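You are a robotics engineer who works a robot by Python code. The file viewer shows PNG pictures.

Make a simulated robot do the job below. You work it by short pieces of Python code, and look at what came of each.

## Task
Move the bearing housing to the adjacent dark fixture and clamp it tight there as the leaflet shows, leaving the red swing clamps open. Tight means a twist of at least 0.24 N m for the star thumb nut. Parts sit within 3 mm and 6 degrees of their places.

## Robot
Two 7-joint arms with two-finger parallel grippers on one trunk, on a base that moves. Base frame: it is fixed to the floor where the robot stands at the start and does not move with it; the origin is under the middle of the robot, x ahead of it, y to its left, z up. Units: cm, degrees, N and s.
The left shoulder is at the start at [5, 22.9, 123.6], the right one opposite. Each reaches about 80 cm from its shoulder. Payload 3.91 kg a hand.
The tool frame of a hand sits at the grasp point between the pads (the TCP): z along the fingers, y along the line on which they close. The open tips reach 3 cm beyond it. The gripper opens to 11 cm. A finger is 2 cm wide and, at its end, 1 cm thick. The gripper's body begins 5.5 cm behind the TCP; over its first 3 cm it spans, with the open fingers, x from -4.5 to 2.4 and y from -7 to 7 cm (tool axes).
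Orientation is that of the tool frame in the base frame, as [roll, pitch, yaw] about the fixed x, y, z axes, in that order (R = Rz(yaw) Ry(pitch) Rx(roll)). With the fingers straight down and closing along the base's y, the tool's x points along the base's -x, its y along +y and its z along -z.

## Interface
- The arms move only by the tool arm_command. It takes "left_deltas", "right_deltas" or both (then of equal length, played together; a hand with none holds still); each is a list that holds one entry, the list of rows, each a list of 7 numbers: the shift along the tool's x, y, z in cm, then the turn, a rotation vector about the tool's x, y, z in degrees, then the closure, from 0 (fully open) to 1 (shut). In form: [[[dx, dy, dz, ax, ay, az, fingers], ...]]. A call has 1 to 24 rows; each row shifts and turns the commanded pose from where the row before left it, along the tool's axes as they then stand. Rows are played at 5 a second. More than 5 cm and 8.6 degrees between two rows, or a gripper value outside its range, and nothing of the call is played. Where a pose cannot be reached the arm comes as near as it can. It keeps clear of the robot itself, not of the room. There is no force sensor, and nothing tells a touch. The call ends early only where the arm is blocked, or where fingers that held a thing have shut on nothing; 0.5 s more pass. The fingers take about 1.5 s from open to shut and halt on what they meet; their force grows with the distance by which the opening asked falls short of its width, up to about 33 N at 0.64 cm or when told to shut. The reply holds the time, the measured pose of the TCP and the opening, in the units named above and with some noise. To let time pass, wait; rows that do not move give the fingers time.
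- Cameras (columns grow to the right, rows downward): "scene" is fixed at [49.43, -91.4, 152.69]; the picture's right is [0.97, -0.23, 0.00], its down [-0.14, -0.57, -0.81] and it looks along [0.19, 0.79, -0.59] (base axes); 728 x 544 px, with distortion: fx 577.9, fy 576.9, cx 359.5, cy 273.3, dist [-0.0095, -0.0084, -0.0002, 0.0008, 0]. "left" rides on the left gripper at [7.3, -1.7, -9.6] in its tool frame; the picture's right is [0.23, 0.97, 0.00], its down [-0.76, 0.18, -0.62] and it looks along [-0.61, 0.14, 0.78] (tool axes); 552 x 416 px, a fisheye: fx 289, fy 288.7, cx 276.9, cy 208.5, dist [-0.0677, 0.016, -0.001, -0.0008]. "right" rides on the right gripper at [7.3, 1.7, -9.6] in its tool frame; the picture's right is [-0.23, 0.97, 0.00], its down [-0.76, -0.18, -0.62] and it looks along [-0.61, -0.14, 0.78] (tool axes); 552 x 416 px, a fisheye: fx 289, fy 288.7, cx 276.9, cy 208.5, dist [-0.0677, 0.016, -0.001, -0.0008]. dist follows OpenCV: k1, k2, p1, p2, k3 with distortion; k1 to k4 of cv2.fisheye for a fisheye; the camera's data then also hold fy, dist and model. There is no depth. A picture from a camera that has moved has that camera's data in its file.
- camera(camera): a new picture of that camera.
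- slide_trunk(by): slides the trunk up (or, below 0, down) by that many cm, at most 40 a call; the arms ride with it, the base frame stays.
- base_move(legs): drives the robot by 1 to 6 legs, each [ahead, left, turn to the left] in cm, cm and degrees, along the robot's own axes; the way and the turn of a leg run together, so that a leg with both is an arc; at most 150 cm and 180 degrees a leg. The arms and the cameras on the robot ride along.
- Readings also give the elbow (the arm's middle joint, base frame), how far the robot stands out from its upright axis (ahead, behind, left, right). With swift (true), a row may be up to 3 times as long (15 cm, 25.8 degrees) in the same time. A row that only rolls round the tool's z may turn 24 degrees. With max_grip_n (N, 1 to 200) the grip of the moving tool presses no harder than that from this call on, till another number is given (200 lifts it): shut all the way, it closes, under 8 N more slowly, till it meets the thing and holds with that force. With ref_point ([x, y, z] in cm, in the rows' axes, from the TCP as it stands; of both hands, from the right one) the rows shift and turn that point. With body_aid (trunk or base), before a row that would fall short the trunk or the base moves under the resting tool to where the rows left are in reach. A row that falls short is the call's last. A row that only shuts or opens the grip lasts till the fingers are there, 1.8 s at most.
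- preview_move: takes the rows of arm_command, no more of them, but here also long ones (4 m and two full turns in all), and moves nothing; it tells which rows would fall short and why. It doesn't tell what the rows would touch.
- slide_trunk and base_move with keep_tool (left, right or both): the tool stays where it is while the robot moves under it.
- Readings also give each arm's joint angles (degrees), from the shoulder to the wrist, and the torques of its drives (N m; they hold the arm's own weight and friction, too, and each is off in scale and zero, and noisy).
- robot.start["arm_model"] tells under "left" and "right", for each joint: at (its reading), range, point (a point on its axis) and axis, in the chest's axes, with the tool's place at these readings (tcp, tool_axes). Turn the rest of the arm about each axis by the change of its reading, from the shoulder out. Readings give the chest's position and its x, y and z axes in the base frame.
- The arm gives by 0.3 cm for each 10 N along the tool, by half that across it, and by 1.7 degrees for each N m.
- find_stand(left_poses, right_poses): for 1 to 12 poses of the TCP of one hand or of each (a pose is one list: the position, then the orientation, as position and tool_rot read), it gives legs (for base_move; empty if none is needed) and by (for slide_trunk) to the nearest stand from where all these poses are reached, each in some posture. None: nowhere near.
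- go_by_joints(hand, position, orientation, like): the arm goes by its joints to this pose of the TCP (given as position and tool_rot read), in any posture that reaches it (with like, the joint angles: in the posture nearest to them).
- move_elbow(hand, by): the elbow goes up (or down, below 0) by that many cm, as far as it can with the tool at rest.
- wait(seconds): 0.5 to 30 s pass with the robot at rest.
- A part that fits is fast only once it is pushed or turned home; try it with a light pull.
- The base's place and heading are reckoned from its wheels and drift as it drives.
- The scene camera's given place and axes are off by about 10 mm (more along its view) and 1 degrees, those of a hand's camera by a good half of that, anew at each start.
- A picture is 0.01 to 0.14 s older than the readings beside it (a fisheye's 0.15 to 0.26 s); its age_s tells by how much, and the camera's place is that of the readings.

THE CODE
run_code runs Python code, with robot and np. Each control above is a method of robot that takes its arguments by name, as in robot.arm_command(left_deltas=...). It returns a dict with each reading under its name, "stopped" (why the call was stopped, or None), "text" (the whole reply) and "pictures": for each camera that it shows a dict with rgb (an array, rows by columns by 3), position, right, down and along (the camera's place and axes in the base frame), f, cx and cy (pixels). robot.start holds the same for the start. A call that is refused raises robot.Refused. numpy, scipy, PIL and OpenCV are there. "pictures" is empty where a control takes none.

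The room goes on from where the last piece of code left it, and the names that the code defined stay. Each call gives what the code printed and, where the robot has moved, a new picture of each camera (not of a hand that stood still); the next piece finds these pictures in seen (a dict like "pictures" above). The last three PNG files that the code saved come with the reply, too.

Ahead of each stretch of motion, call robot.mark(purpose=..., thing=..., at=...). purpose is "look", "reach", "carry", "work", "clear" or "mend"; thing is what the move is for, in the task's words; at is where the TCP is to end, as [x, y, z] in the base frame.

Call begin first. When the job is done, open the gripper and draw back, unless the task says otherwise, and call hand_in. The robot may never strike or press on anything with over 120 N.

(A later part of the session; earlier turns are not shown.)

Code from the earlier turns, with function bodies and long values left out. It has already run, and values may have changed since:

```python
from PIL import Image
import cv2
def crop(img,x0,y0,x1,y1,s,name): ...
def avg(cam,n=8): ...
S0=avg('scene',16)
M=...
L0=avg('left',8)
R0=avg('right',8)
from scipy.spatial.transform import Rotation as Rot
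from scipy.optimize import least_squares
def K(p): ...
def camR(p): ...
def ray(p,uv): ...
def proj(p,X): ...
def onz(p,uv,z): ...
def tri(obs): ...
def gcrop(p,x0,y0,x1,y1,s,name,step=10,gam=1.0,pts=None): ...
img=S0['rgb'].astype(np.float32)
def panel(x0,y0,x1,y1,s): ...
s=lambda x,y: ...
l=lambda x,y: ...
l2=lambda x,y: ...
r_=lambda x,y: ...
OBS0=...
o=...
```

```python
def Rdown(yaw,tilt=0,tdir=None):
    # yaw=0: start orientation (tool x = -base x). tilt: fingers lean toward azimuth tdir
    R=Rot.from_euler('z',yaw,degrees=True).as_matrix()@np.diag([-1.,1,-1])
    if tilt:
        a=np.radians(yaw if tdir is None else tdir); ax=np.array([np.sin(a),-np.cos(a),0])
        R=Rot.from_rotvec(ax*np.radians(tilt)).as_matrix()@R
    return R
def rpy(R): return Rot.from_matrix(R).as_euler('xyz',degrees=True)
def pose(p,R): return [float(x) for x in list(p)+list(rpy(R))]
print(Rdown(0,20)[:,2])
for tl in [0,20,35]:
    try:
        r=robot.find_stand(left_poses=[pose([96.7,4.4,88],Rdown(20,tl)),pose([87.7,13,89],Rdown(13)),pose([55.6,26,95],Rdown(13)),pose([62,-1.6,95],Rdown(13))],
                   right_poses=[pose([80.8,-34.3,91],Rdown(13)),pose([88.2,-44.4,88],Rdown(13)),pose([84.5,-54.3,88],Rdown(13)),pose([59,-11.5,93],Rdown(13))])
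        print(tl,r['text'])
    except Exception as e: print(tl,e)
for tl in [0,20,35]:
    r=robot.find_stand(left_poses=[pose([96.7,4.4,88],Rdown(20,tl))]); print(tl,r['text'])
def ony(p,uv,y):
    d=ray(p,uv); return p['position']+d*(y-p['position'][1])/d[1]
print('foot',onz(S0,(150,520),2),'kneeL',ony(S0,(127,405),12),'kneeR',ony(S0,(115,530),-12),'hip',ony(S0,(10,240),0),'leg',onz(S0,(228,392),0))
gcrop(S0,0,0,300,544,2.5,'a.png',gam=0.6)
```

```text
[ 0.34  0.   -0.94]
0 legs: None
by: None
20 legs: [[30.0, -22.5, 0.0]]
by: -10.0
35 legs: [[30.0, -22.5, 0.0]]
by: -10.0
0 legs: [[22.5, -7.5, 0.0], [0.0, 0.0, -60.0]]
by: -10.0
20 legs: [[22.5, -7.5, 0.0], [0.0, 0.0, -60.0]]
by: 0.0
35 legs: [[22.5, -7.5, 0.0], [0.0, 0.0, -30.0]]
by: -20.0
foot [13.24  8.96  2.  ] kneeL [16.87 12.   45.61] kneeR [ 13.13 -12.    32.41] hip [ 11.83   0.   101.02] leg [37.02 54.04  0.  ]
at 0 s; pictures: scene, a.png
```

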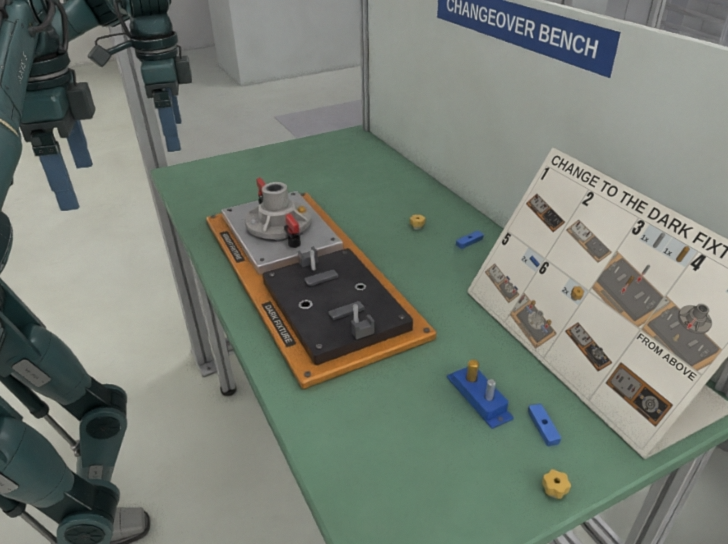

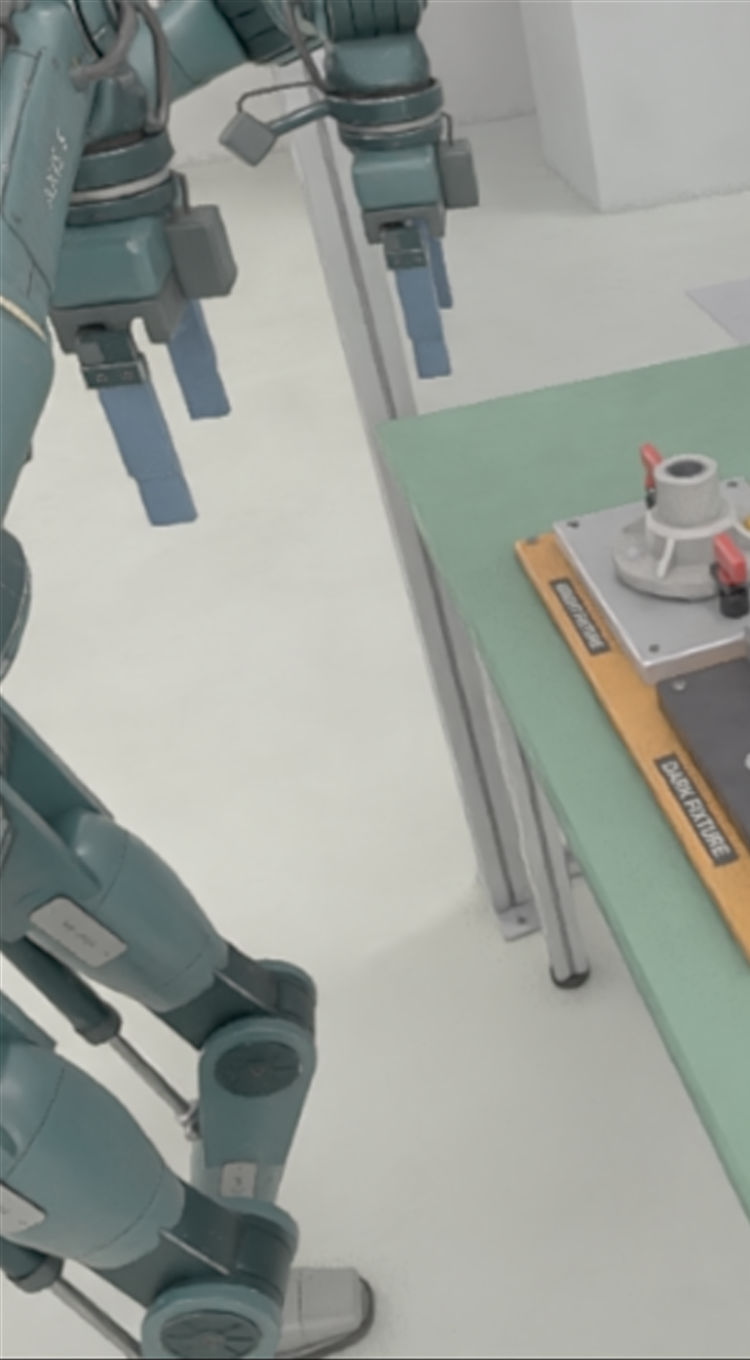

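```python
LOG=[]
def keep(r):
    global ST
    ST=r; LOG.append({k:v for k,v in r.items() if k!='pictures'}); return r
robot.mark(purpose='reach',thing='red swing clamps',at=[70.2,-17.6,111.3])
r=keep(robot.slide_trunk(by=-8)); print(r['text'])
S1=avg('scene',4); L1=avg('left',8); R1=avg('right',8)
gcrop(S1,0,0,300,544,2.5,'a.png',gam=0.6)
```

```text
clock: 1.5
left_position: [41.22, 6.45, 111.5]
left_tool_rot: [-179.9, 0.1, -180.0]
left_opening: 10.98
left_joint angles: [110.0, 25.8, -87.2, 99.5, -70.2, 98.1, -104.3]
left_joint torques: [12.06, 0.92, 5.93, -2.0, -0.02, -0.08, -0.07]
left_elbow: [31.87, 34.61, 125.45]
right_position: [30.37, -17.81, 115.73]
right_tool_rot: [180.0, 0.1, -179.9]
right_opening: 10.98
right_joint angles: [104.3, 48.0, -63.9, 124.0, 120.6, -113.4, 84.8]
right_joint torques: [8.25, -0.05, 2.71, -2.07, -0.16, 0.12, 0.02]
right_elbow: [26.23, -44.92, 121.8]
trunk travel left (down, up): [-37.6, 12.7]
robot x, y, heading: [-0.06, -0.26, -0.3]
stands out: [45.7, 29.5, 40.2, 51.6]
chest position: [-0.06, -0.05, 115.65]
chest axes: [[1.0, 0.0, 0.0002], [0.0, 1.0, 0.0], [-0.0002, 0.0, 1.0]]
at 2 s; pictures: scene, right, left, a.png
```

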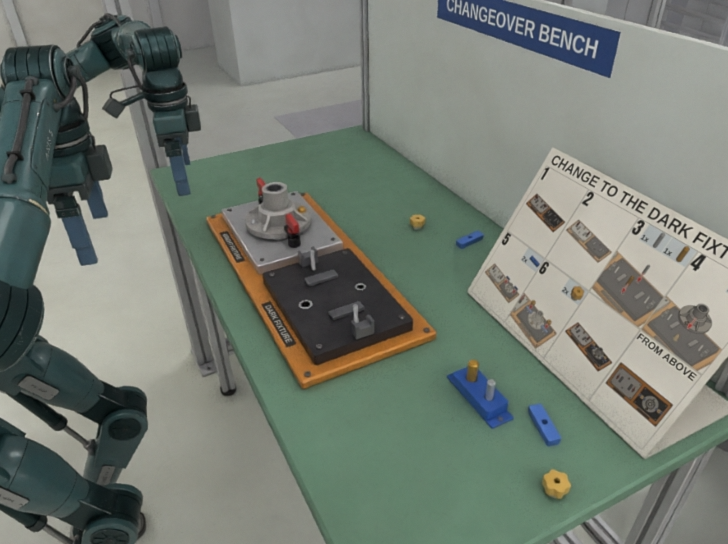

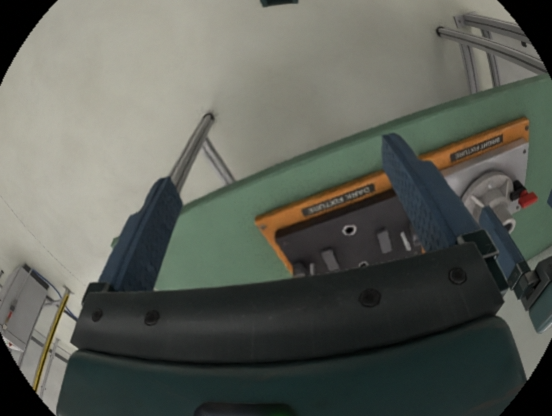

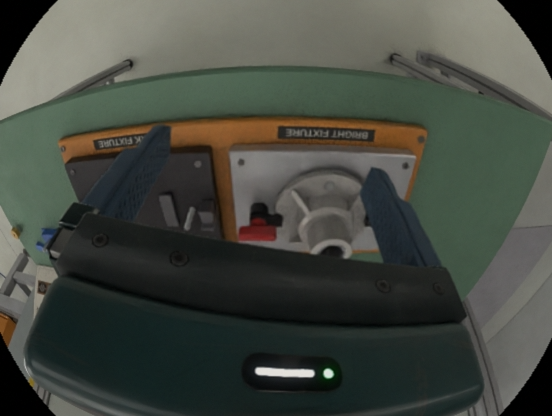

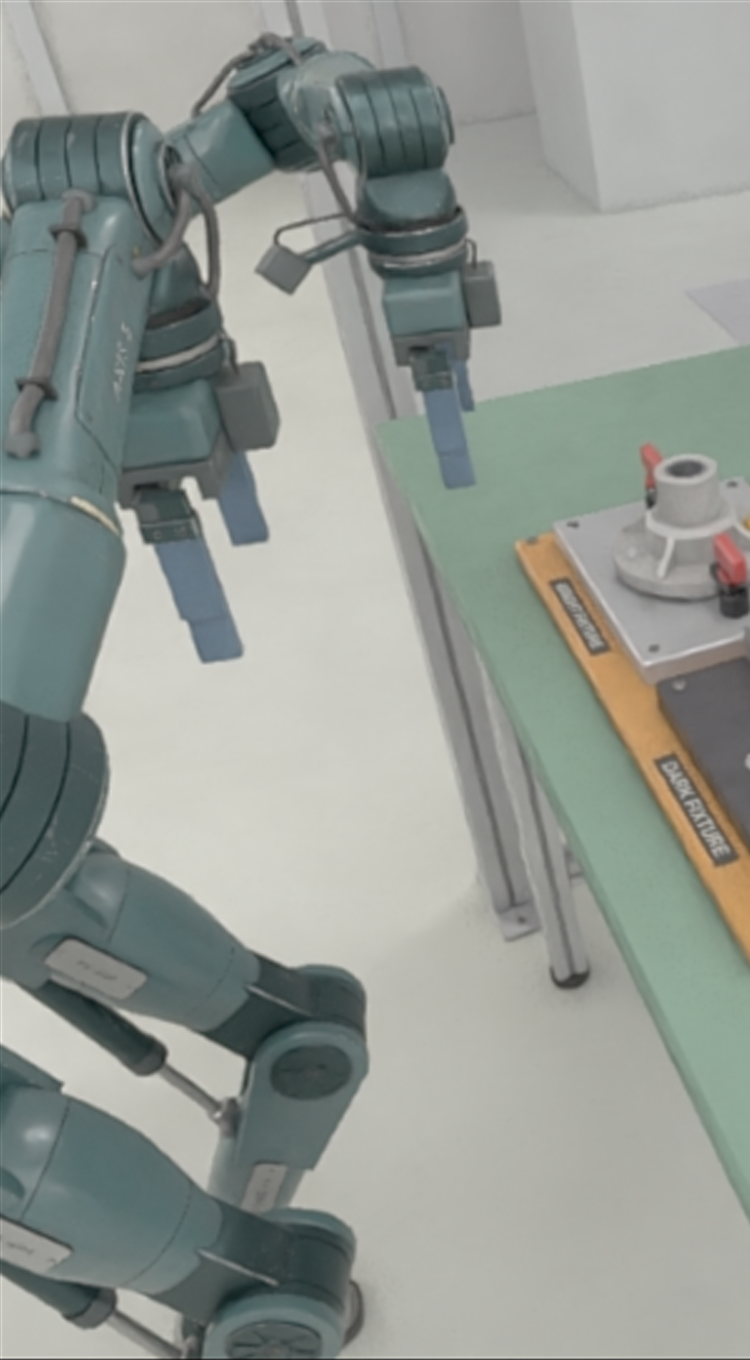

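```python
print('thigh',ony(S1,(45,338),12),ony(S1,(100,383),12),ony(S1,(147,408),12), ony(S0,(0,283),12))
n13=np.array([np.cos(np.radians(13)),np.sin(np.radians(13)),0])
print([onz(L1,uv,85)@n13 for uv in [(200,74),(300,72),(400,79)]])
robot.mark(purpose='reach',thing='red swing clamps',at=[70.7,-17.6,111.5])
r=keep(robot.base_move(legs=[[29.5,-24,0]])); print(r['text'])
S2=avg('scene',4); L2=avg('left',8); R2=avg('right',8)
```

```text
thigh [ 5.69 12.   69.7 ] [12.88 12.   54.2 ] [21.04 12.   43.42] [ 2.02 12.   84.98]
[np.float64(40.96168438470908), np.float64(41.104199306778746), np.float64(40.71286270748917)]
clock: 4.3
left_position: [70.63, -17.8, 111.35]
left_tool_rot: [-180.0, 0.1, 179.8]
left_opening: 10.98
left_joint angles: [110.0, 25.8, -87.2, 99.5, -70.2, 98.1, -104.3]
left_joint torques: [12.08, 0.41, 5.94, -2.13, -0.02, -0.11, -0.06]
left_elbow: [61.21, 10.48, 125.37]
right_position: [59.75, -41.93, 115.6]
right_tool_rot: [179.8, 0.0, 179.7]
right_opening: 10.98
right_joint angles: [104.2, 48.1, -64.0, 124.0, 120.5, -113.3, 84.7]
right_joint torques: [9.12, -0.58, 2.86, -2.22, -0.12, 0.0, 0.07]
right_elbow: [55.58, -69.1, 121.85]
trunk travel left (down, up): [-37.6, 12.7]
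robot x, y, heading: [29.48, -23.92, -0.1]
stands out: [45.7, 29.5, 40.3, 51.6]
chest position: [29.46, -23.86, 115.54]
chest axes: [[1.0, -0.0042, 0.0003], [0.0042, 1.0, -0.0002], [-0.0003, 0.0002, 1.0]]
at 4 s; pictures: scene, right, left
```

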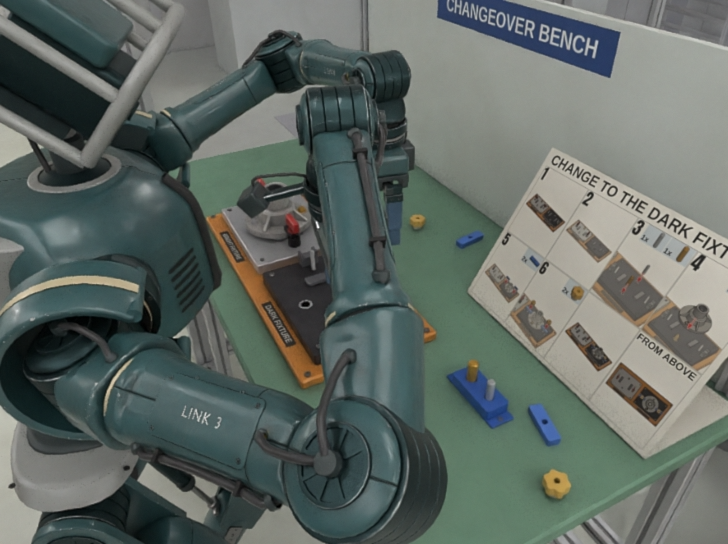

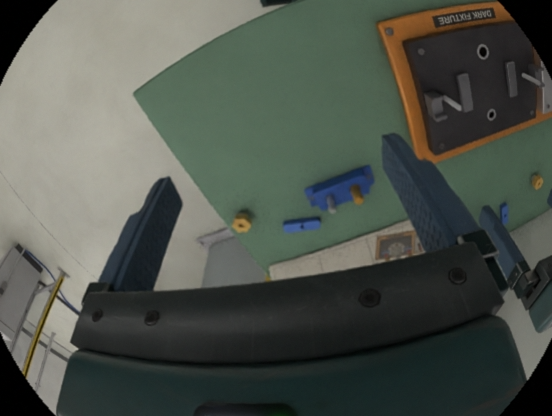

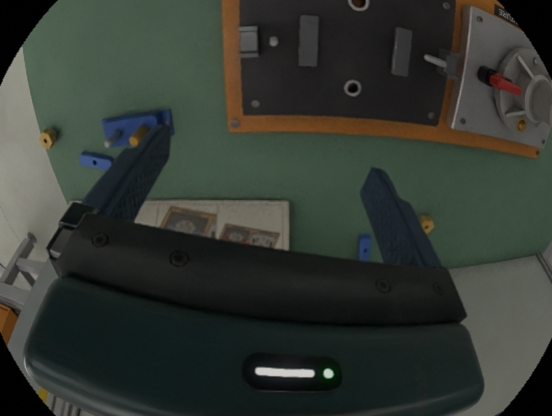

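```python
for i in range(3):
    r=robot.camera(camera='left'); p=r['pictures']['left']; print(r.keys(),p['position'],p['along'].tolist())
def ortho(p,c,z,half,res=20,ang=13,gam=0.7):
    n=int(2*half[0]*res),int(2*half[1]*res)
    a=np.radians(ang); eu=np.array([np.cos(a),np.sin(a),0]); ev=np.array([-np.sin(a),np.cos(a),0])
    jj,ii=np.meshgrid(np.arange(n[0]),np.arange(n[1]))
    X=np.array([c[0],c[1],z])-((jj-n[0]/2)/res)[...,None]*ev-((ii-n[1]/2)/res)[...,None]*eu
    uv=proj(p,X.reshape(-1,3)).reshape(n[1],n[0],2).astype(np.float32)
    o=cv2.remap(np.asarray(p['rgb'],np.float32),uv[...,0],uv[...,1],cv2.INTER_CUBIC)
    return (255*(np.clip(o,0,255)/255)**gam),X
gcrop(L2,210,0,552,170,4.5,'a.png',gam=0.7)
gcrop(R2,365,0,552,235,6,'b.png',gam=0.7)
gcrop(L1,50,110,440,260,4,'c.png',gam=0.7)
```

```text
dict_keys(['stopped', 'text', 'taken', 'pictures']) [ 63.42 -19.43 121.  ] [0.6092, 0.1413, -0.7804]
dict_keys(['stopped', 'text', 'taken', 'pictures']) [ 63.42 -19.43 121.  ] [0.6092, 0.1413, -0.7804]
dict_keys(['stopped', 'text', 'taken', 'pictures']) [ 63.42 -19.43 121.  ] [0.6092, 0.1413, -0.7804]
at 4 s; pictures: a.png, b.png, c.png
```

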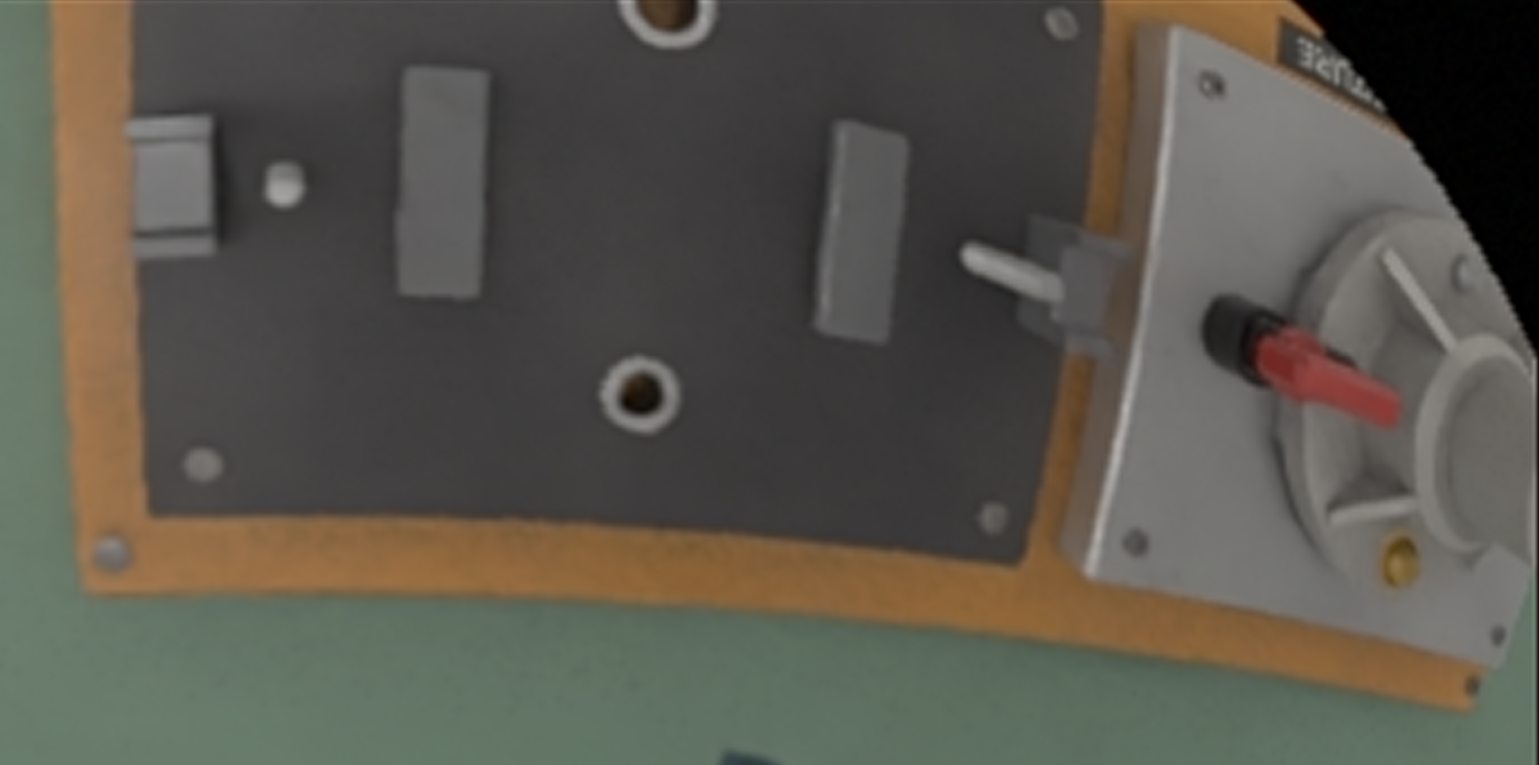

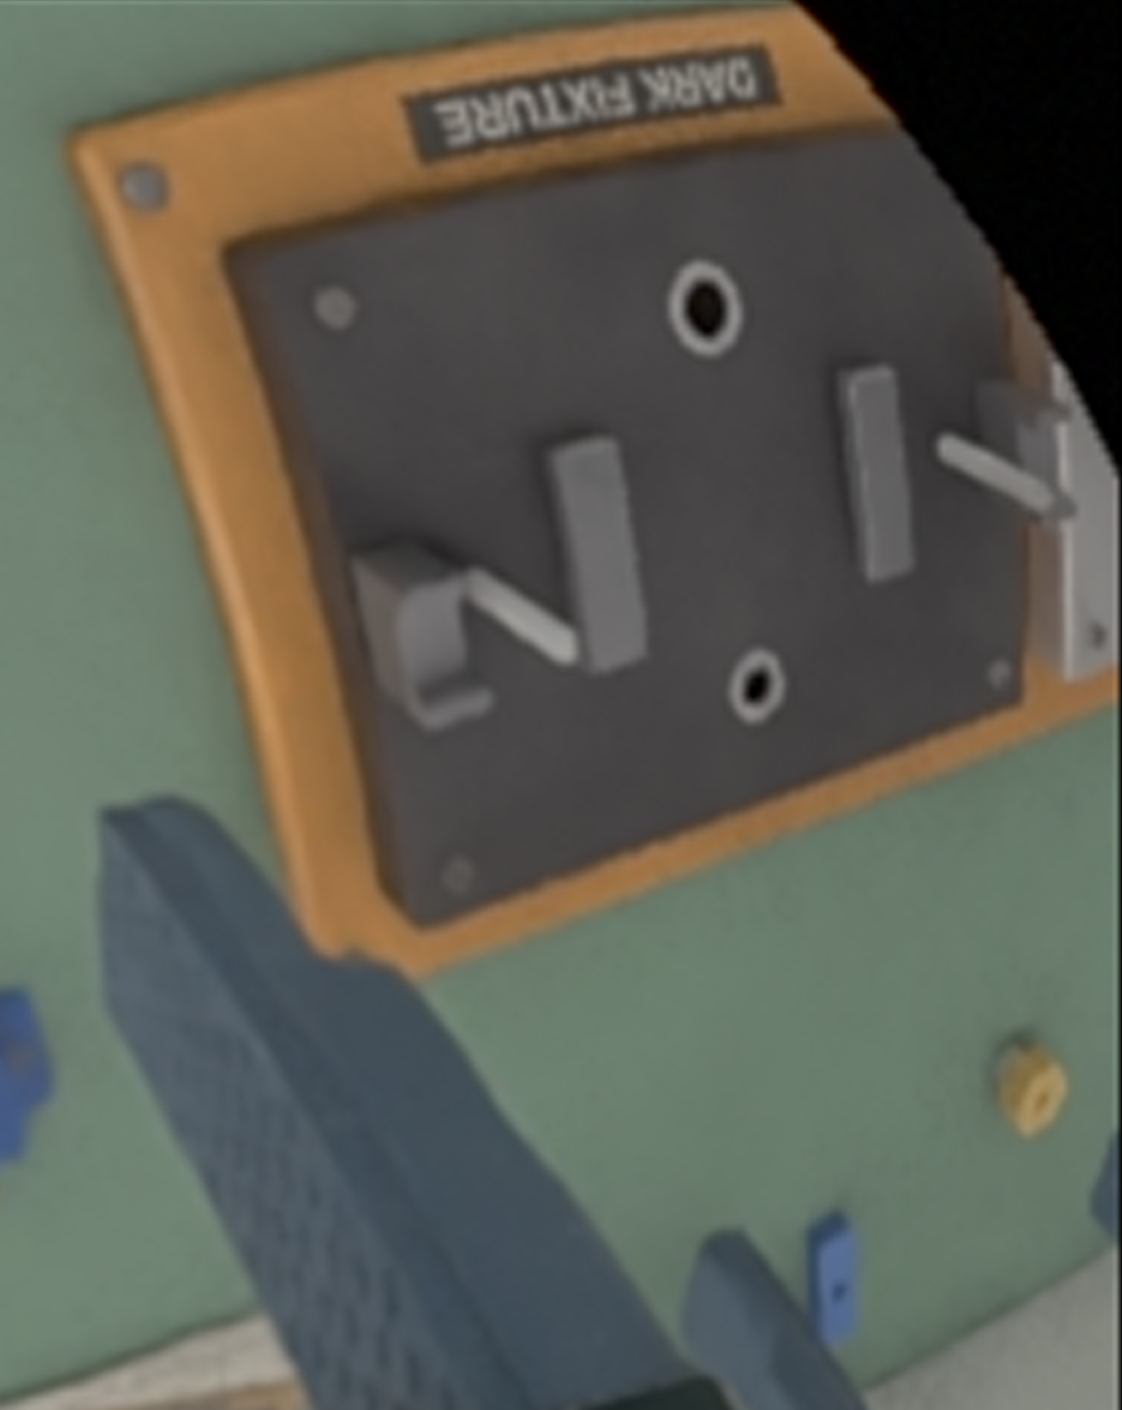

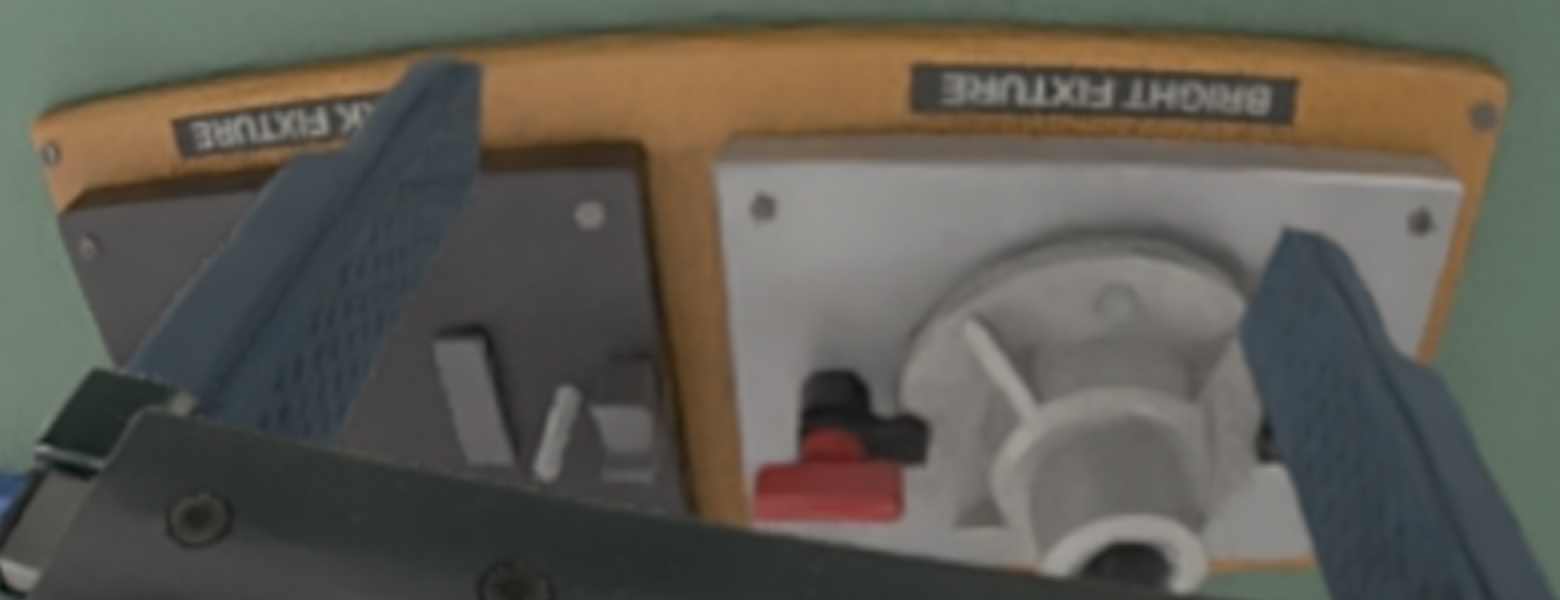

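```python
VIEWS={}
def addview(name,p,cam,pre=False):
    VIEWS[name]=dict(p=p,cam=cam,pre=pre,obs={})
def addobs(name,x0,y0,s_,d,sig=0.35):
    for k,(x,y) in d.items(): VIEWS[name]['obs'][k]=(np.array([x0+x/s_,y0+y/s_]),sig)
for n,p,c,pre in [('S0',S0,'scene',True),('L0',L0,'left',True),('R0',R0,'right',True),('L1',L1,'left',True),('R1',R1,'right',True),('L2',L2,'left',False),('R2',R2,'right',False)]: addview(n,p,c,pre)
for k,o in OBS0.items():
    for p,uv in o:
        n=[a for a in VIEWS if VIEWS[a]['p'] is p][0]
        VIEWS[n]['obs'][k]=(uv,1.0 if k in('sLb','sLt','sRt','cRt') else 0.35)
addobs('S0',200,160,5,dict(oFL=(512,171),oFR=(1131,849),dFR=(1008,781)))
addobs('S0',395,200,12,dict(nutA=(265,211),strA=(897,440)))
addobs('S0',435,345,8,dict(nutB=(972,1081),strB=(875,610),hsR=(520,585)))
addobs('L2',210,0,4.5,dict(hS=(641,394),dFR=(203,465),oFR=(111,552),dFL=(993,517),dNL=(1061,21),bNR=(1211,84),bFR=(1134,542),bFL=(1497,636),oFL=(1472,686),sRt=(284,188)))
addobs('R2',365,0,6,dict(hB=(706,308),hS=(757,685),oNR=(145,186),dNR=(334,307),dFR=(457,874),dFL=(1000,673),bFR=(1097,635),nutA=(1042,1098),strA=(838,1290)))
addobs('R2',365,0,6,dict(sRt=(568,650),sLt=(1046,503)),1.0)
addobs('L1',50,110,4,dict(oNR=(50,154),dNR=(88,245),dNL=(589,214),bNR=(762,206),bNL=(1420,220),oNL=(1483,115)))
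G=dict(x=64.1,y=-10.5,yaw=13.,z=88.3,d=28.3,a=7.7,b=11.3,h=5.3,s=9.15,sh=4.4,oN=11.0,oF=9.5,ob=28.,oz=-2.3,hh=9.0,c=9.2,ch=5.6,zt=85.,nh=2.4,sth=1.2,scz=0.08)
GP=dict(scz=(0.08,0.05),nh=(2.4,1),sth=(1.2,0.3),zt=(85,3),c=(9.2,2),ch=(5.6,2))
FREE=dict(nutA=[87.7,13.],nutB=[84.5,-54.3],strA=[96.7,4.4],strB=[88.2,-44.4],hsR=[82.5,-42.5])
FZ=dict(nutA=lambda g:g['zt']+g['nh'],nutB=lambda g:g['zt']+g['nh'],strA=lambda g:g['zt']+g['sth'],strB=lambda g:g['zt']+g['sth'],hsR=lambda g:g['zt']+0.35)
def F(u,v,w=0,g=None):
    g=g or G; a=np.radians(g['yaw']); return np.array([g['x']+u*np.cos(a)-v*np.sin(a),g['y']+u*np.sin(a)+v*np.cos(a),g['z']+w])
def Finv(X):
    a=np.radians(G['yaw']); d=np.array(X)-[G['x'],G['y'],G['z']]
    return np.stack([d[...,0]*np.cos(a)+d[...,1]*np.sin(a),-d[...,0]*np.sin(a)+d[...,1]*np.cos(a),d[...,2]],-1)
def points(g,fr):
    Pn={}
    for nu,su in(('N',-1),('F',1)):
        for nv,sv in(('L',1),('R',-1)):
            Pn['d'+nu+nv]=F(su*g['a'],sv*g['b'],g['scz'],g); Pn['b'+nu+nv]=F(su*g['a'],g['d']+sv*g['b'],g['scz'],g)
            Pn['o'+nu+nv]=F(su*g['o'+nu],g['d']/2+sv*g['ob'],g['oz'],g)
    Pn['hB']=F(-g['h'],0,0,g);Pn['hS']=F(g['h'],0,0,g)
    for nv,sv in(('L',1),('R',-1)):
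        Pn['s'+nv+'b']=F(0,sv*g['s'],0,g);Pn['s'+nv+'t']=F(0,sv*g['s'],g['sh'],g);Pn['c'+nv+'t']=F(0,g['d']+sv*g['c'],g['ch'],g)
    Pn['bore']=F(0,g['d'],g['hh'],g)
    for k,v in fr.items(): Pn[k]=np.array([v[0],v[1],FZ[k](g)]) if len(v)==2 else np.array(v)
    return Pn
MOUNT=dict(scene=np.zeros(6),left=np.zeros(6),right=np.zeros(6)); BASE=np.zeros(3); VN={}
def corr(p,cam,pre=False,vn=None,mount=None,base=None):
    m=(mount or MOUNT)[cam]; b=BASE if base is None else base
    R=camR(p); t=p['position']+R@m[:3]; R=R@Rot.from_rotvec(np.radians(m[3:])).as_matrix()
    if vn is not None:
        piv=t+R[:,2]*12.2; Q=Rot.from_rotvec(np.radians(vn[3:])).as_matrix(); t=piv+Q@(t-piv)+vn[:3]; R=Q@R
    if pre:
        Q=Rot.from_euler('z',b[2],degrees=True).as_matrix(); o=np.array([15,-12,0.]); t=o+Q@(t-o)+[b[0],b[1],0]; R=Q@R
    q=dict(p); q.update(position=t,right=R[:,0],down=R[:,1],along=R[:,2]); return q
def V(n):
    v=VIEWS[n]; return corr(v['p'],v['cam'],v['pre'],VN.get(n))
def SC(p): return corr(p,'scene',True)
SIGV=np.array([.05,.05,.05,.1,.1,.1])
def ba(verbose=True):
    global BASE
    gk=list(G); fk=list(FREE); vk=[n for n in VIEWS if VIEWS[n]['cam']!='scene' and VIEWS[n]['obs']]
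    x0=np.concatenate([[G[k] for k in gk]]+[FREE[k] for k in fk]+[MOUNT[c] for c in MOUNT]+[BASE]+[VN.get(n,np.zeros(6)) for n in vk])
    def un(x):
        i=len(gk); g=dict(zip(gk,x[:i])); fr={};m={};vn={}
        for k in fk: fr[k]=x[i:i+len(FREE[k])]; i+=len(FREE[k])
        for c in MOUNT: m[c]=x[i:i+6]; i+=6
        b=x[i:i+3]; i+=3
        for n in vk: vn[n]=x[i:i+6]; i+=6
        return g,fr,m,b,vn
    def res(x,det=False):
        g,fr,m,b,vn=un(x); Pn=points(g,fr); out=[];D={}
        for n,v in VIEWS.items():
            if not v['obs']: continue
            q=corr(v['p'],v['cam'],v['pre'],vn.get(n),m,b); ks=list(v['obs'])
            e=proj(q,[Pn[k] for k in ks])-np.array([v['obs'][k][0] for k in ks]); D[n]=dict(zip(ks,e))
            out.append((e/np.array([v['obs'][k][1] for k in ks])[:,None]).ravel())
        out.append(m['scene']/[1,1,1.5,1,1,1]); out+= [m[c]/np.array([.4,.4,.5,.5,.5,.5]) for c in('left','right')]
        out.append(b/[.6,.6,.6]); out+=[vn[n]/SIGV for n in vk]; out.append([(g[k]-a)/s_ for k,(a,s_) in GP.items()])
        return D if det else np.concatenate(out)
    so=least_squares(res,x0,loss='soft_l1',f_scale=2.5)
    g,fr,m,b,vn=un(so.x); G.update(g); FREE.update(fr); MOUNT.update(m); BASE=b; VN.update(vn)
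    sd=np.sqrt(np.diag(np.linalg.pinv(so.jac.T@so.jac))); gs,fs,ms,bs,_=un(sd)
    if verbose:
        print(' '.join(f'{k}={G[k]:.2f}({gs[k]:.2f})' for k in G)); print({k:np.round(v,2).tolist() for k,v in FREE.items()})
        for c in MOUNT: print(c,MOUNT[c],ms[c])
        print('base',BASE,'cost',2*so.cost,len(so.fun)-len(x0))
        for n,d in list(res(so.x,True).items())[-int(verbose if verbose is not True else 99):]:
            e=np.array(list(d.values())); print(n,len(e),'rms %.2f'%np.sqrt((e**2).mean()),VN.get(n),{k:v.round(1).tolist() for k,v in d.items() if np.hypot(*v)>0.8})
ba()
gcrop(R2,225,155,385,245,9,'a.png',gam=0.7)
gcrop(L2,30,100,190,190,9,'b.png',gam=0.7)
```

```text
x=64.02(0.36) y=-10.08(0.33) yaw=12.61(0.31) z=89.46(0.43) d=28.05(0.20) a=7.66(0.06) b=11.18(0.08) h=5.39(0.05) s=9.07(0.08) sh=4.26(0.10) oN=11.00(0.09) oF=11.01(0.10) ob=27.98(0.20) oz=-2.13(0.05) hh=8.78(0.08) c=9.13(0.16) ch=5.83(0.18) zt=85.38(0.59) nh=2.42(0.43) sth=1.20(0.29) scz=0.14(0.03)
{'nutA': [88.16, 14.08], 'nutB': [83.89, -53.7], 'strA': [97.04, 5.26], 'strB': [87.78, -43.82], 'hsR': [82.31, -40.98]}
scene [ 0.39 -0.7   0.05  0.24 -0.33  1.35] [0.57 0.42 0.71 0.11 0.26 0.21]
left [ 0.07  0.31 -0.22 -0.23  0.13  0.44] [0.31 0.31 0.36 0.17 0.2  0.24]
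right [-0.2  -0.39  0.33 -0.58  0.35 -0.24] [0.3  0.31 0.36 0.19 0.23 0.25]
base [ 0.28  0.34 -0.16] cost 62.267603362015244 127
S0 24 rms 0.22 None {'cRt': [-0.8, -0.1]}
L0 13 rms 0.28 [-0.01 -0.01 -0.    0.03 -0.03 -0.02] {}
R0 12 rms 0.30 [ 0.02  0.01 -0.   -0.03 -0.03  0.01] {}
L1 6 rms 0.30 [-0.01  0.   -0.01 -0.07  0.01 -0.02] {}
L2 10 rms 0.23 [0.02 0.01 0.01 0.06 0.02 0.03] {}
R2 11 rms 0.24 [-0.02 -0.01 -0.    0.04  0.    0.01] {}
at 4 s; pictures: a.png, b.png
```

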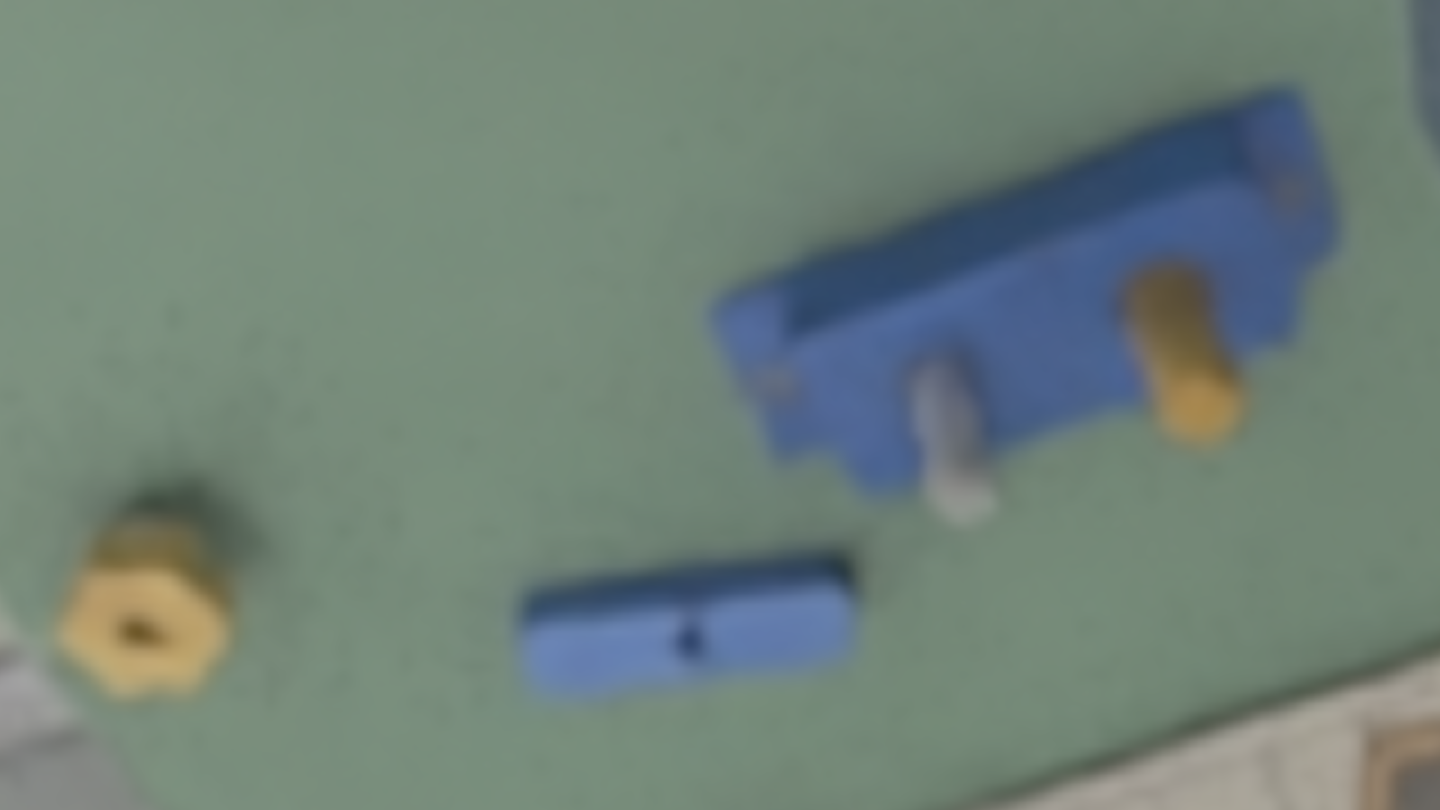

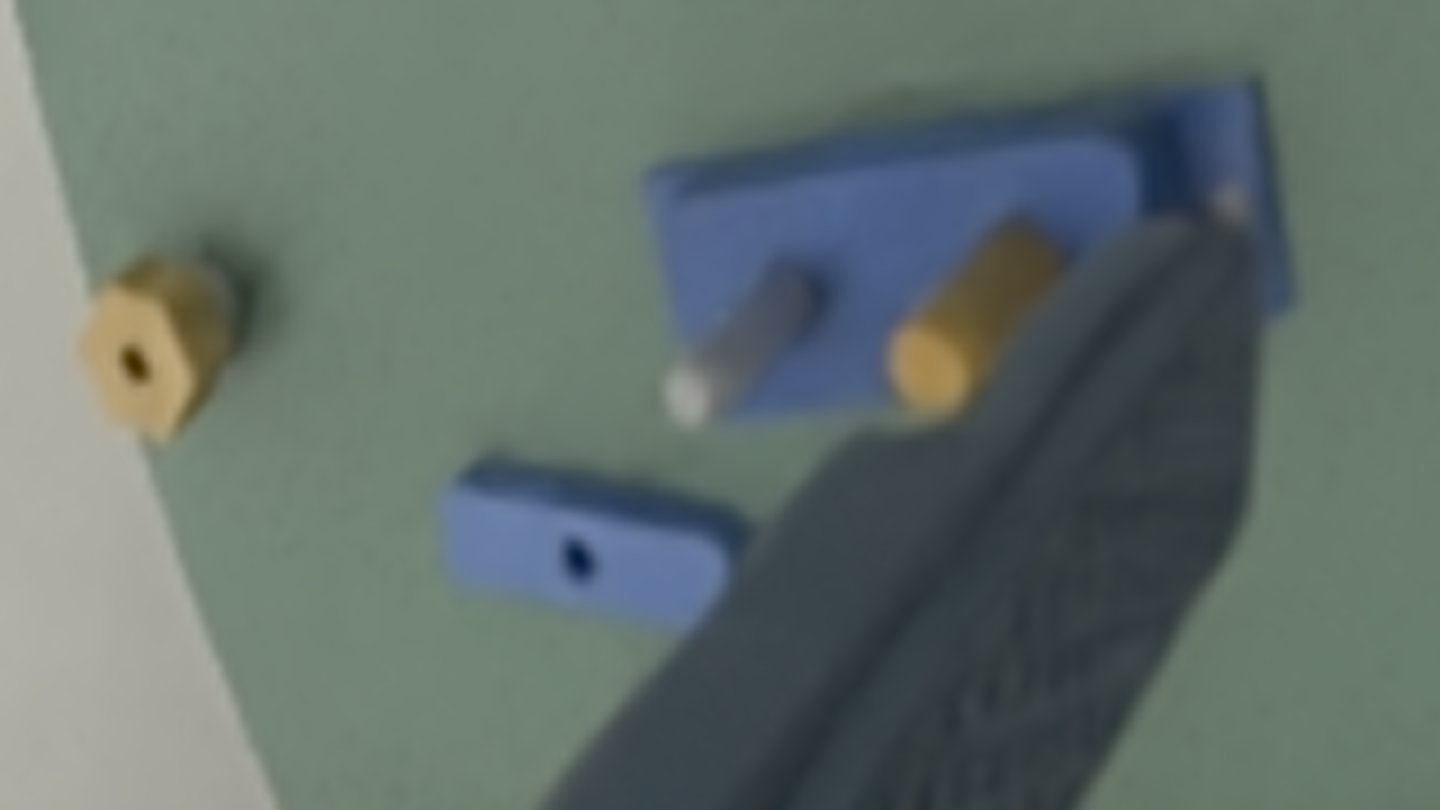

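```python
FREE['hsL']=[79.5,-28.5]; FZ['hsL']=FZ['hsR']
FREE['gT']=[80,-34,91.]; FREE['sT']=[81,-38,91.]
addobs('R2',225,155,9,dict(nutB=(143,631),strB=(689,640)))
addobs('R2',225,155,9,dict(hsR=(776,383),hsL=(1288,190),gT=(1205,410),sT=(965,502)),0.6)
addobs('L2',30,100,9,dict(nutB=(135,363),strB=(578,559)))
addobs('L2',30,100,9,dict(hsL=(1229,205),gT=(926,373),sT=(686,395)),0.6)
addobs('S0',435,345,8,dict(gT=(304,138),sT=(448,292)),0.6)
ba()
def tiles(lst,name,half=20,s_=10,cols=4,gam=0.7):
    T=[]
    for it in lst:
        p,c=it[0],it[1]; x0,y0=int(round(c[0]))-half,int(round(c[1]))-half
        img=255*(np.clip(np.asarray(p['rgb'],np.float32),0,255)/255)**gam
        o=cv2.warpAffine(img,np.float32([[s_,0,-x0*s_],[0,s_,-y0*s_]]),(2*half*s_,2*half*s_),flags=cv2.INTER_CUBIC)
        o=np.ascontiguousarray(np.clip(o,0,255).astype(np.uint8))
        if len(it)>2:
            for u,v in it[2]: cv2.circle(o,(int(round((u-x0)*s_)),int(round((v-y0)*s_))),2,(255,0,255),-1)
        cv2.putText(o,f'{x0},{y0} '+(it[3] if len(it)>3 else ''),(3,14),0,0.5,(255,255,0),1); T.append(o)
    while len(T)%cols: T.append(np.zeros_like(T[0]))
    Image.fromarray(np.vstack([np.hstack(T[i:i+cols]) for i in range(0,len(T),cols)])).save(name)
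def tool(r,h): return np.array(r[h+'_position'],float),Rot.from_euler('xyz',r[h+'_tool_rot'],degrees=True).as_matrix()
def tipc(r,h,sg):
    p,R=tool(r,h); o=r[h+'_opening']/2
    return np.array([p+R@[x,sg*(o+t),3] for x in(-1,1) for t in(0,1)])
lst=[]
for S,r in((S0,robot.start),(S1,LOG[0])):
    for h in('left','right'):
        for sg in(-1,1):
            uv=proj(SC(S),tipc(r,h,sg)); lst.append((S,uv.mean(0),uv))
for n,h in(('L2','left'),('R2','right')):
    for sg in(-1,1):
        uv=proj(V(n),tipc(LOG[1],h,sg)); lst.append((V(n),uv.mean(0),uv))
tiles(lst,'a.png',half=24,s_=8)
```

```text
x=64.03(0.36) y=-10.09(0.33) yaw=12.63(0.30) z=89.51(0.43) d=28.03(0.20) a=7.65(0.06) b=11.17(0.08) h=5.39(0.05) s=9.06(0.07) sh=4.25(0.10) oN=10.99(0.09) oF=11.01(0.09) ob=27.95(0.20) oz=-2.13(0.05) hh=8.77(0.08) c=9.13(0.16) ch=5.83(0.18) zt=85.54(0.45) nh=2.47(0.13) sth=1.05(0.13) scz=0.14(0.03)
{'nutA': [88.05, 13.83], 'nutB': [83.9, -53.78], 'strA': [97.1, 5.31], 'strB': [87.86, -43.78], 'hsR': [82.32, -41.07], 'hsL': [79.97, -30.96], 'gT': [80.66, -33.89, 90.98], 'sT': [81.6, -38.22, 90.98]}
scene [ 0.35 -0.84 -0.    0.19 -0.31  1.33] [0.57 0.4  0.7  0.1  0.26 0.21]
left [ 0.06  0.32 -0.23 -0.24  0.14  0.44] [0.31 0.31 0.36 0.17 0.2  0.24]
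right [-0.2  -0.42  0.37 -0.62  0.39 -0.21] [0.3  0.31 0.35 0.17 0.22 0.24]
base [ 0.31  0.28 -0.13] cost 68.30875679657558 145
S0 26 rms 0.21 None {}
L0 13 rms 0.28 [-0.01 -0.   -0.    0.03 -0.03 -0.02] {}
R0 12 rms 0.31 [ 0.02  0.   -0.   -0.05 -0.03  0.01] {}
L1 6 rms 0.30 [-0.01  0.   -0.01 -0.07  0.   -0.02] {}
L2 15 rms 0.22 [0.02 0.   0.01 0.06 0.03 0.03] {}
R2 17 rms 0.23 [-0.02 -0.   -0.01  0.05  0.    0.01] {}
at 4 s; pictures: a.png
```

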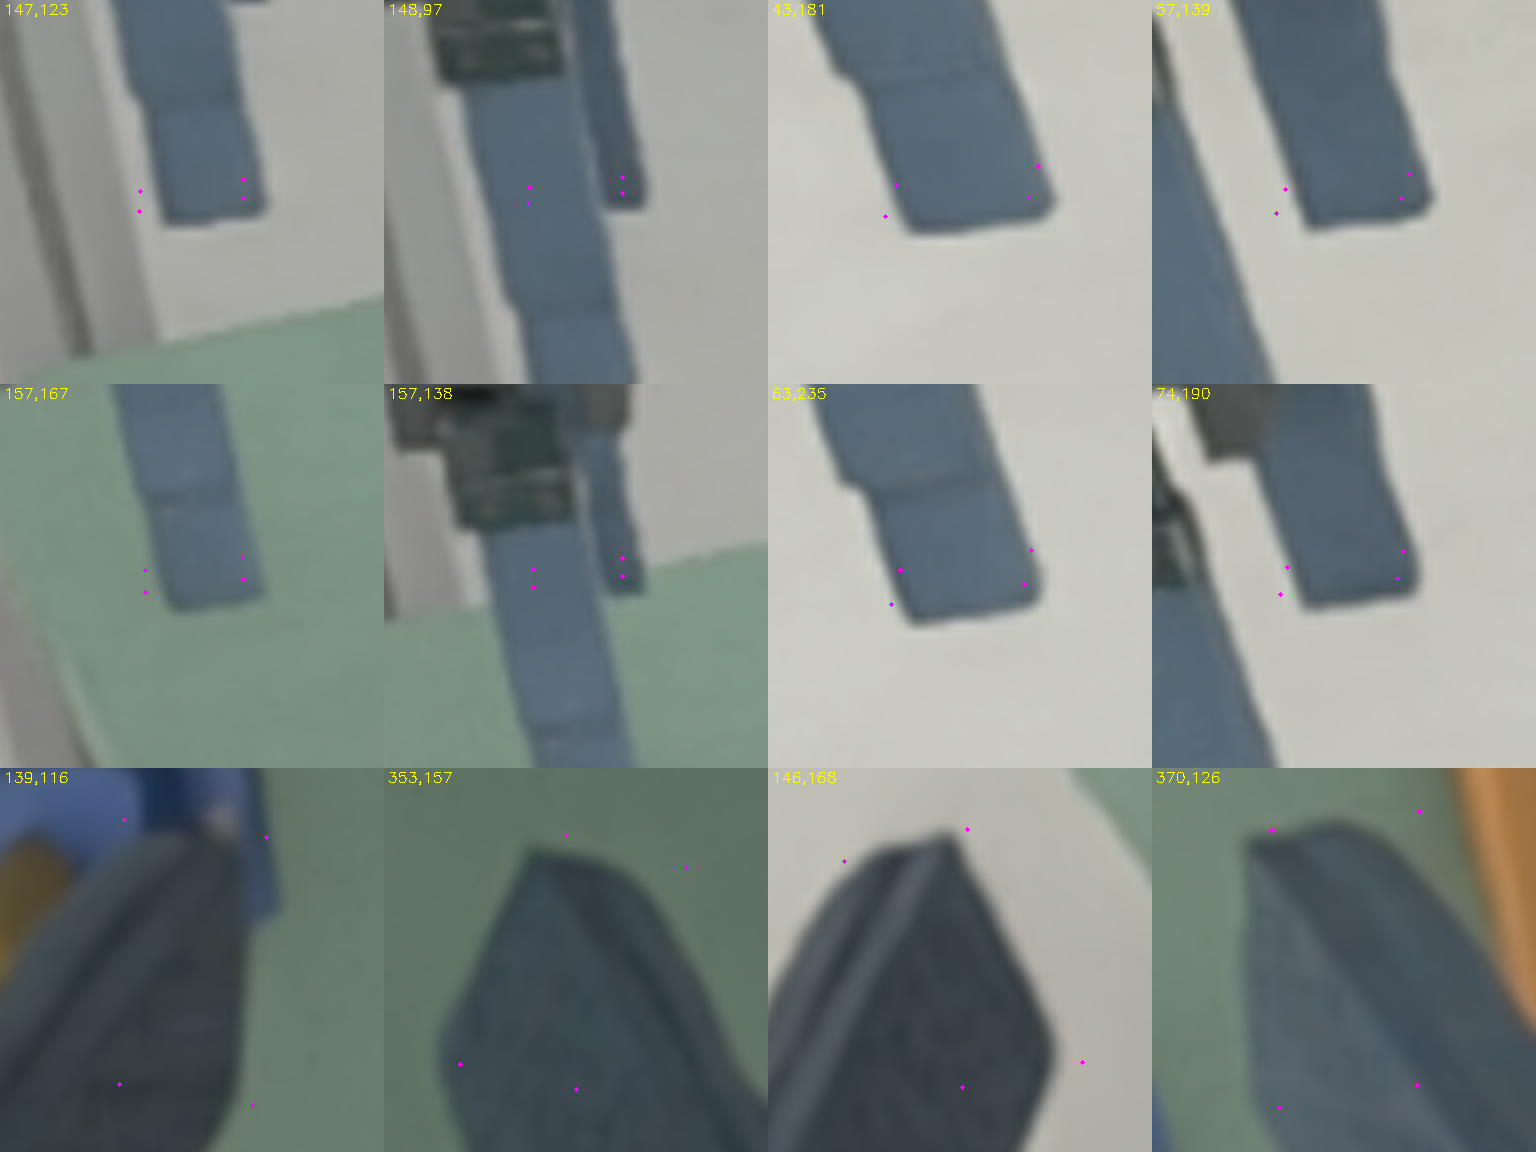

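```python
G.update(pw=0.95,pz=3.0,po=0.0); GP.update(pw=(0.95,0.1),pz=(3,0.04),po=(0,0.05))
TOBS=[]  # view, reading, hand, (sx, sg, extra y), uv, sigma
def tl(x0,y0,x,y): return np.array([x0+(x%384)/8,y0+(y%384)/8])
for n,r,h,sg,uv in [('S0',robot.start,'left',-1,tl(147,123,215.5,220)),('S0',robot.start,'right',-1,tl(43,181,211.5,227)),('S0',robot.start,'right',1,tl(57,139,216,224)),
   ('S0',LOG[0],'left',-1,tl(157,167,216.5,221.5)),('S0',LOG[0],'right',-1,tl(63,235,205,231)),('S0',LOG[0],'right',1,tl(74,190,207,218.5))]:
    TOBS.append((n,r,h,(0,sg,0.95 if sg<0 else 0),uv,0.6))
for n,h,sx,sg,uv,sig in [('L2','left',1,-1,tl(139,116,243,843),0.8),('L2','left',-1,-1,tl(139,116,237,1095),1.2),('L2','left',1,1,tl(353,157,530,846),0.5),('L2','left',-1,1,tl(353,157,437,1055),1.2),
   ('R2','right',1,-1,tl(146,168,953,830),0.5),('R2','right',-1,-1,tl(146,168,1059,1048),1.2),('R2','right',1,1,tl(370,126,1243,837),0.5),('R2','right',-1,1,tl(370,126,1250,1100),1.2)]:
    TOBS.append((n,LOG[1],h,(sx,sg,0),uv,sig))
def ba(verbose=True):
    global BASE
    gk=list(G); fk=list(FREE); vk=[n for n in VIEWS if VIEWS[n]['cam']!='scene' and VIEWS[n]['obs']]
    x0=np.concatenate([[G[k] for k in gk]]+[FREE[k] for k in fk]+[MOUNT[c] for c in MOUNT]+[BASE]+[VN.get(n,np.zeros(6)) for n in vk])
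    TT=[tool(t[1],t[2]) for t in TOBS]
    def un(x):
        i=len(gk); g=dict(zip(gk,x[:i])); fr={};m={};vn={}
        for k in fk: fr[k]=x[i:i+len(FREE[k])]; i+=len(FREE[k])
        for c in MOUNT: m[c]=x[i:i+6]; i+=6
        b=x[i:i+3]; i+=3
        for n in vk: vn[n]=x[i:i+6]; i+=6
        return g,fr,m,b,vn
    def res(x,det=False):
        g,fr,m,b,vn=un(x); Pn=points(g,fr); out=[];D={'tool':{}}; cc={}
        for i,((n,r,h,(sx,sg,ey),uv,sig),(p,R)) in enumerate(zip(TOBS,TT)):
            if n not in cc: cc[n]=corr(VIEWS[n]['p'],VIEWS[n]['cam'],False,None,m,b)
            e=proj(cc[n],p+R@[sx*g['pw'],sg*(r[h+'_opening']/2+g['po']+ey),g['pz']])[0]-uv; out.append(e/sig); D['tool'][f'{n}{h[0]}{sx}{sg}_{i}']=e
        for n,v in VIEWS.items():
            if not v['obs']: continue
            q=corr(v['p'],v['cam'],v['pre'],vn.get(n),m,b); ks=list(v['obs'])
            e=proj(q,[Pn[k] for k in ks])-np.array([v['obs'][k][0] for k in ks]); D[n]=dict(zip(ks,e))
            out.append((e/np.array([v['obs'][k][1] for k in ks])[:,None]).ravel())
        out.append(m['scene']/[1,1,1.5,1,1,1]); out+= [m[c]/np.array([.4,.4,.5,.5,.5,.5]) for c in('left','right')]
        out.append(b/[.6,.6,.6]); out+=[vn[n]/SIGV for n in vk]; out.append([(g[k]-a)/s_ for k,(a,s_) in GP.items()])
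        return D if det else np.concatenate(out)
    so=least_squares(res,x0,loss='soft_l1',f_scale=2.5,max_nfev=12,x_scale='jac',ftol=1e-5)
    g,fr,m,b,vn=un(so.x); G.update(g); FREE.update(fr); MOUNT.update(m); BASE=b; VN.update(vn)
    sd=np.sqrt(np.diag(np.linalg.pinv(so.jac.T@so.jac))); gs,fs,ms,bs,_=un(sd)
    if verbose:
        print(' '.join(f'{k}={G[k]:.2f}({gs[k]:.2f})' for k in G)); print({k:np.round(v,2).tolist() for k,v in FREE.items()})
        for c in MOUNT: print(c,MOUNT[c],ms[c])
        print('base',BASE,'cost %.0f'%(2*so.cost),len(so.fun)-len(x0))
        for n,d in list(res(so.x,True).items())[-int(verbose if verbose is not True else 99):]:
            e=np.array(list(d.values())); print(n,len(e),'rms %.2f'%np.sqrt((e**2).mean()),VN.get(n),{k:v.round(1).tolist() for k,v in d.items() if np.hypot(*v)>0.8})
import time; t=time.time(); ba(); print(time.time()-t)
```

```text
x=63.83(0.08) y=-9.99(0.07) yaw=12.90(0.14) z=89.91(0.11) d=27.94(0.07) a=7.63(0.02) b=11.14(0.03) h=5.38(0.03) s=9.03(0.04) sh=4.24(0.09) oN=10.96(0.04) oF=10.97(0.05) ob=27.86(0.07) oz=-2.12(0.05) hh=8.75(0.06) c=9.10(0.14) ch=5.82(0.17) zt=85.91(0.18) nh=2.46(0.13) sth=1.05(0.13) scz=0.14(0.03) pw=0.94(0.02) pz=3.00(0.04) po=0.05(0.03)
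{'nutA': [87.7, 14.0], 'nutB': [83.86, -53.45], 'strA': [96.75, 5.54], 'strB': [87.76, -43.46], 'hsR': [82.23, -40.77], 'hsL': [79.83, -30.71], 'gT': [80.53, -33.63, 91.35], 'sT': [81.49, -37.93, 91.34]}
scene [ 0.63 -1.47  0.32  0.13 -0.59  1.23] [0.23 0.13 0.25 0.08 0.11 0.11]
left [ 0.22  0.37 -0.52 -0.32  0.34  0.22] [0.04 0.05 0.09 0.14 0.11 0.11]
right [-0.09 -0.41  0.14 -0.73  0.59 -0.37] [0.04 0.05 0.09 0.13 0.12 0.1 ]
base [ 0.22  0.05 -0.15] cost 81 173
tool 14 rms 0.35 None {}
S0 26 rms 0.22 None {'cRt': [-0.8, -0.1]}
L0 13 rms 0.28 [-0.    0.   -0.    0.03 -0.04 -0.02] {}
R0 12 rms 0.32 [ 0.03  0.01 -0.   -0.04 -0.05  0.03] {}
L1 6 rms 0.31 [ 0.    0.01  0.01 -0.06 -0.03 -0.02] {}
L2 15 rms 0.22 [ 0.01 -0.    0.03  0.06  0.06  0.02] {}
R2 17 rms 0.21 [-0.01  0.    0.01  0.05  0.01  0.01] {}
1.107107162475586
at 4 s; pictures: none, as the robot has not moved
```

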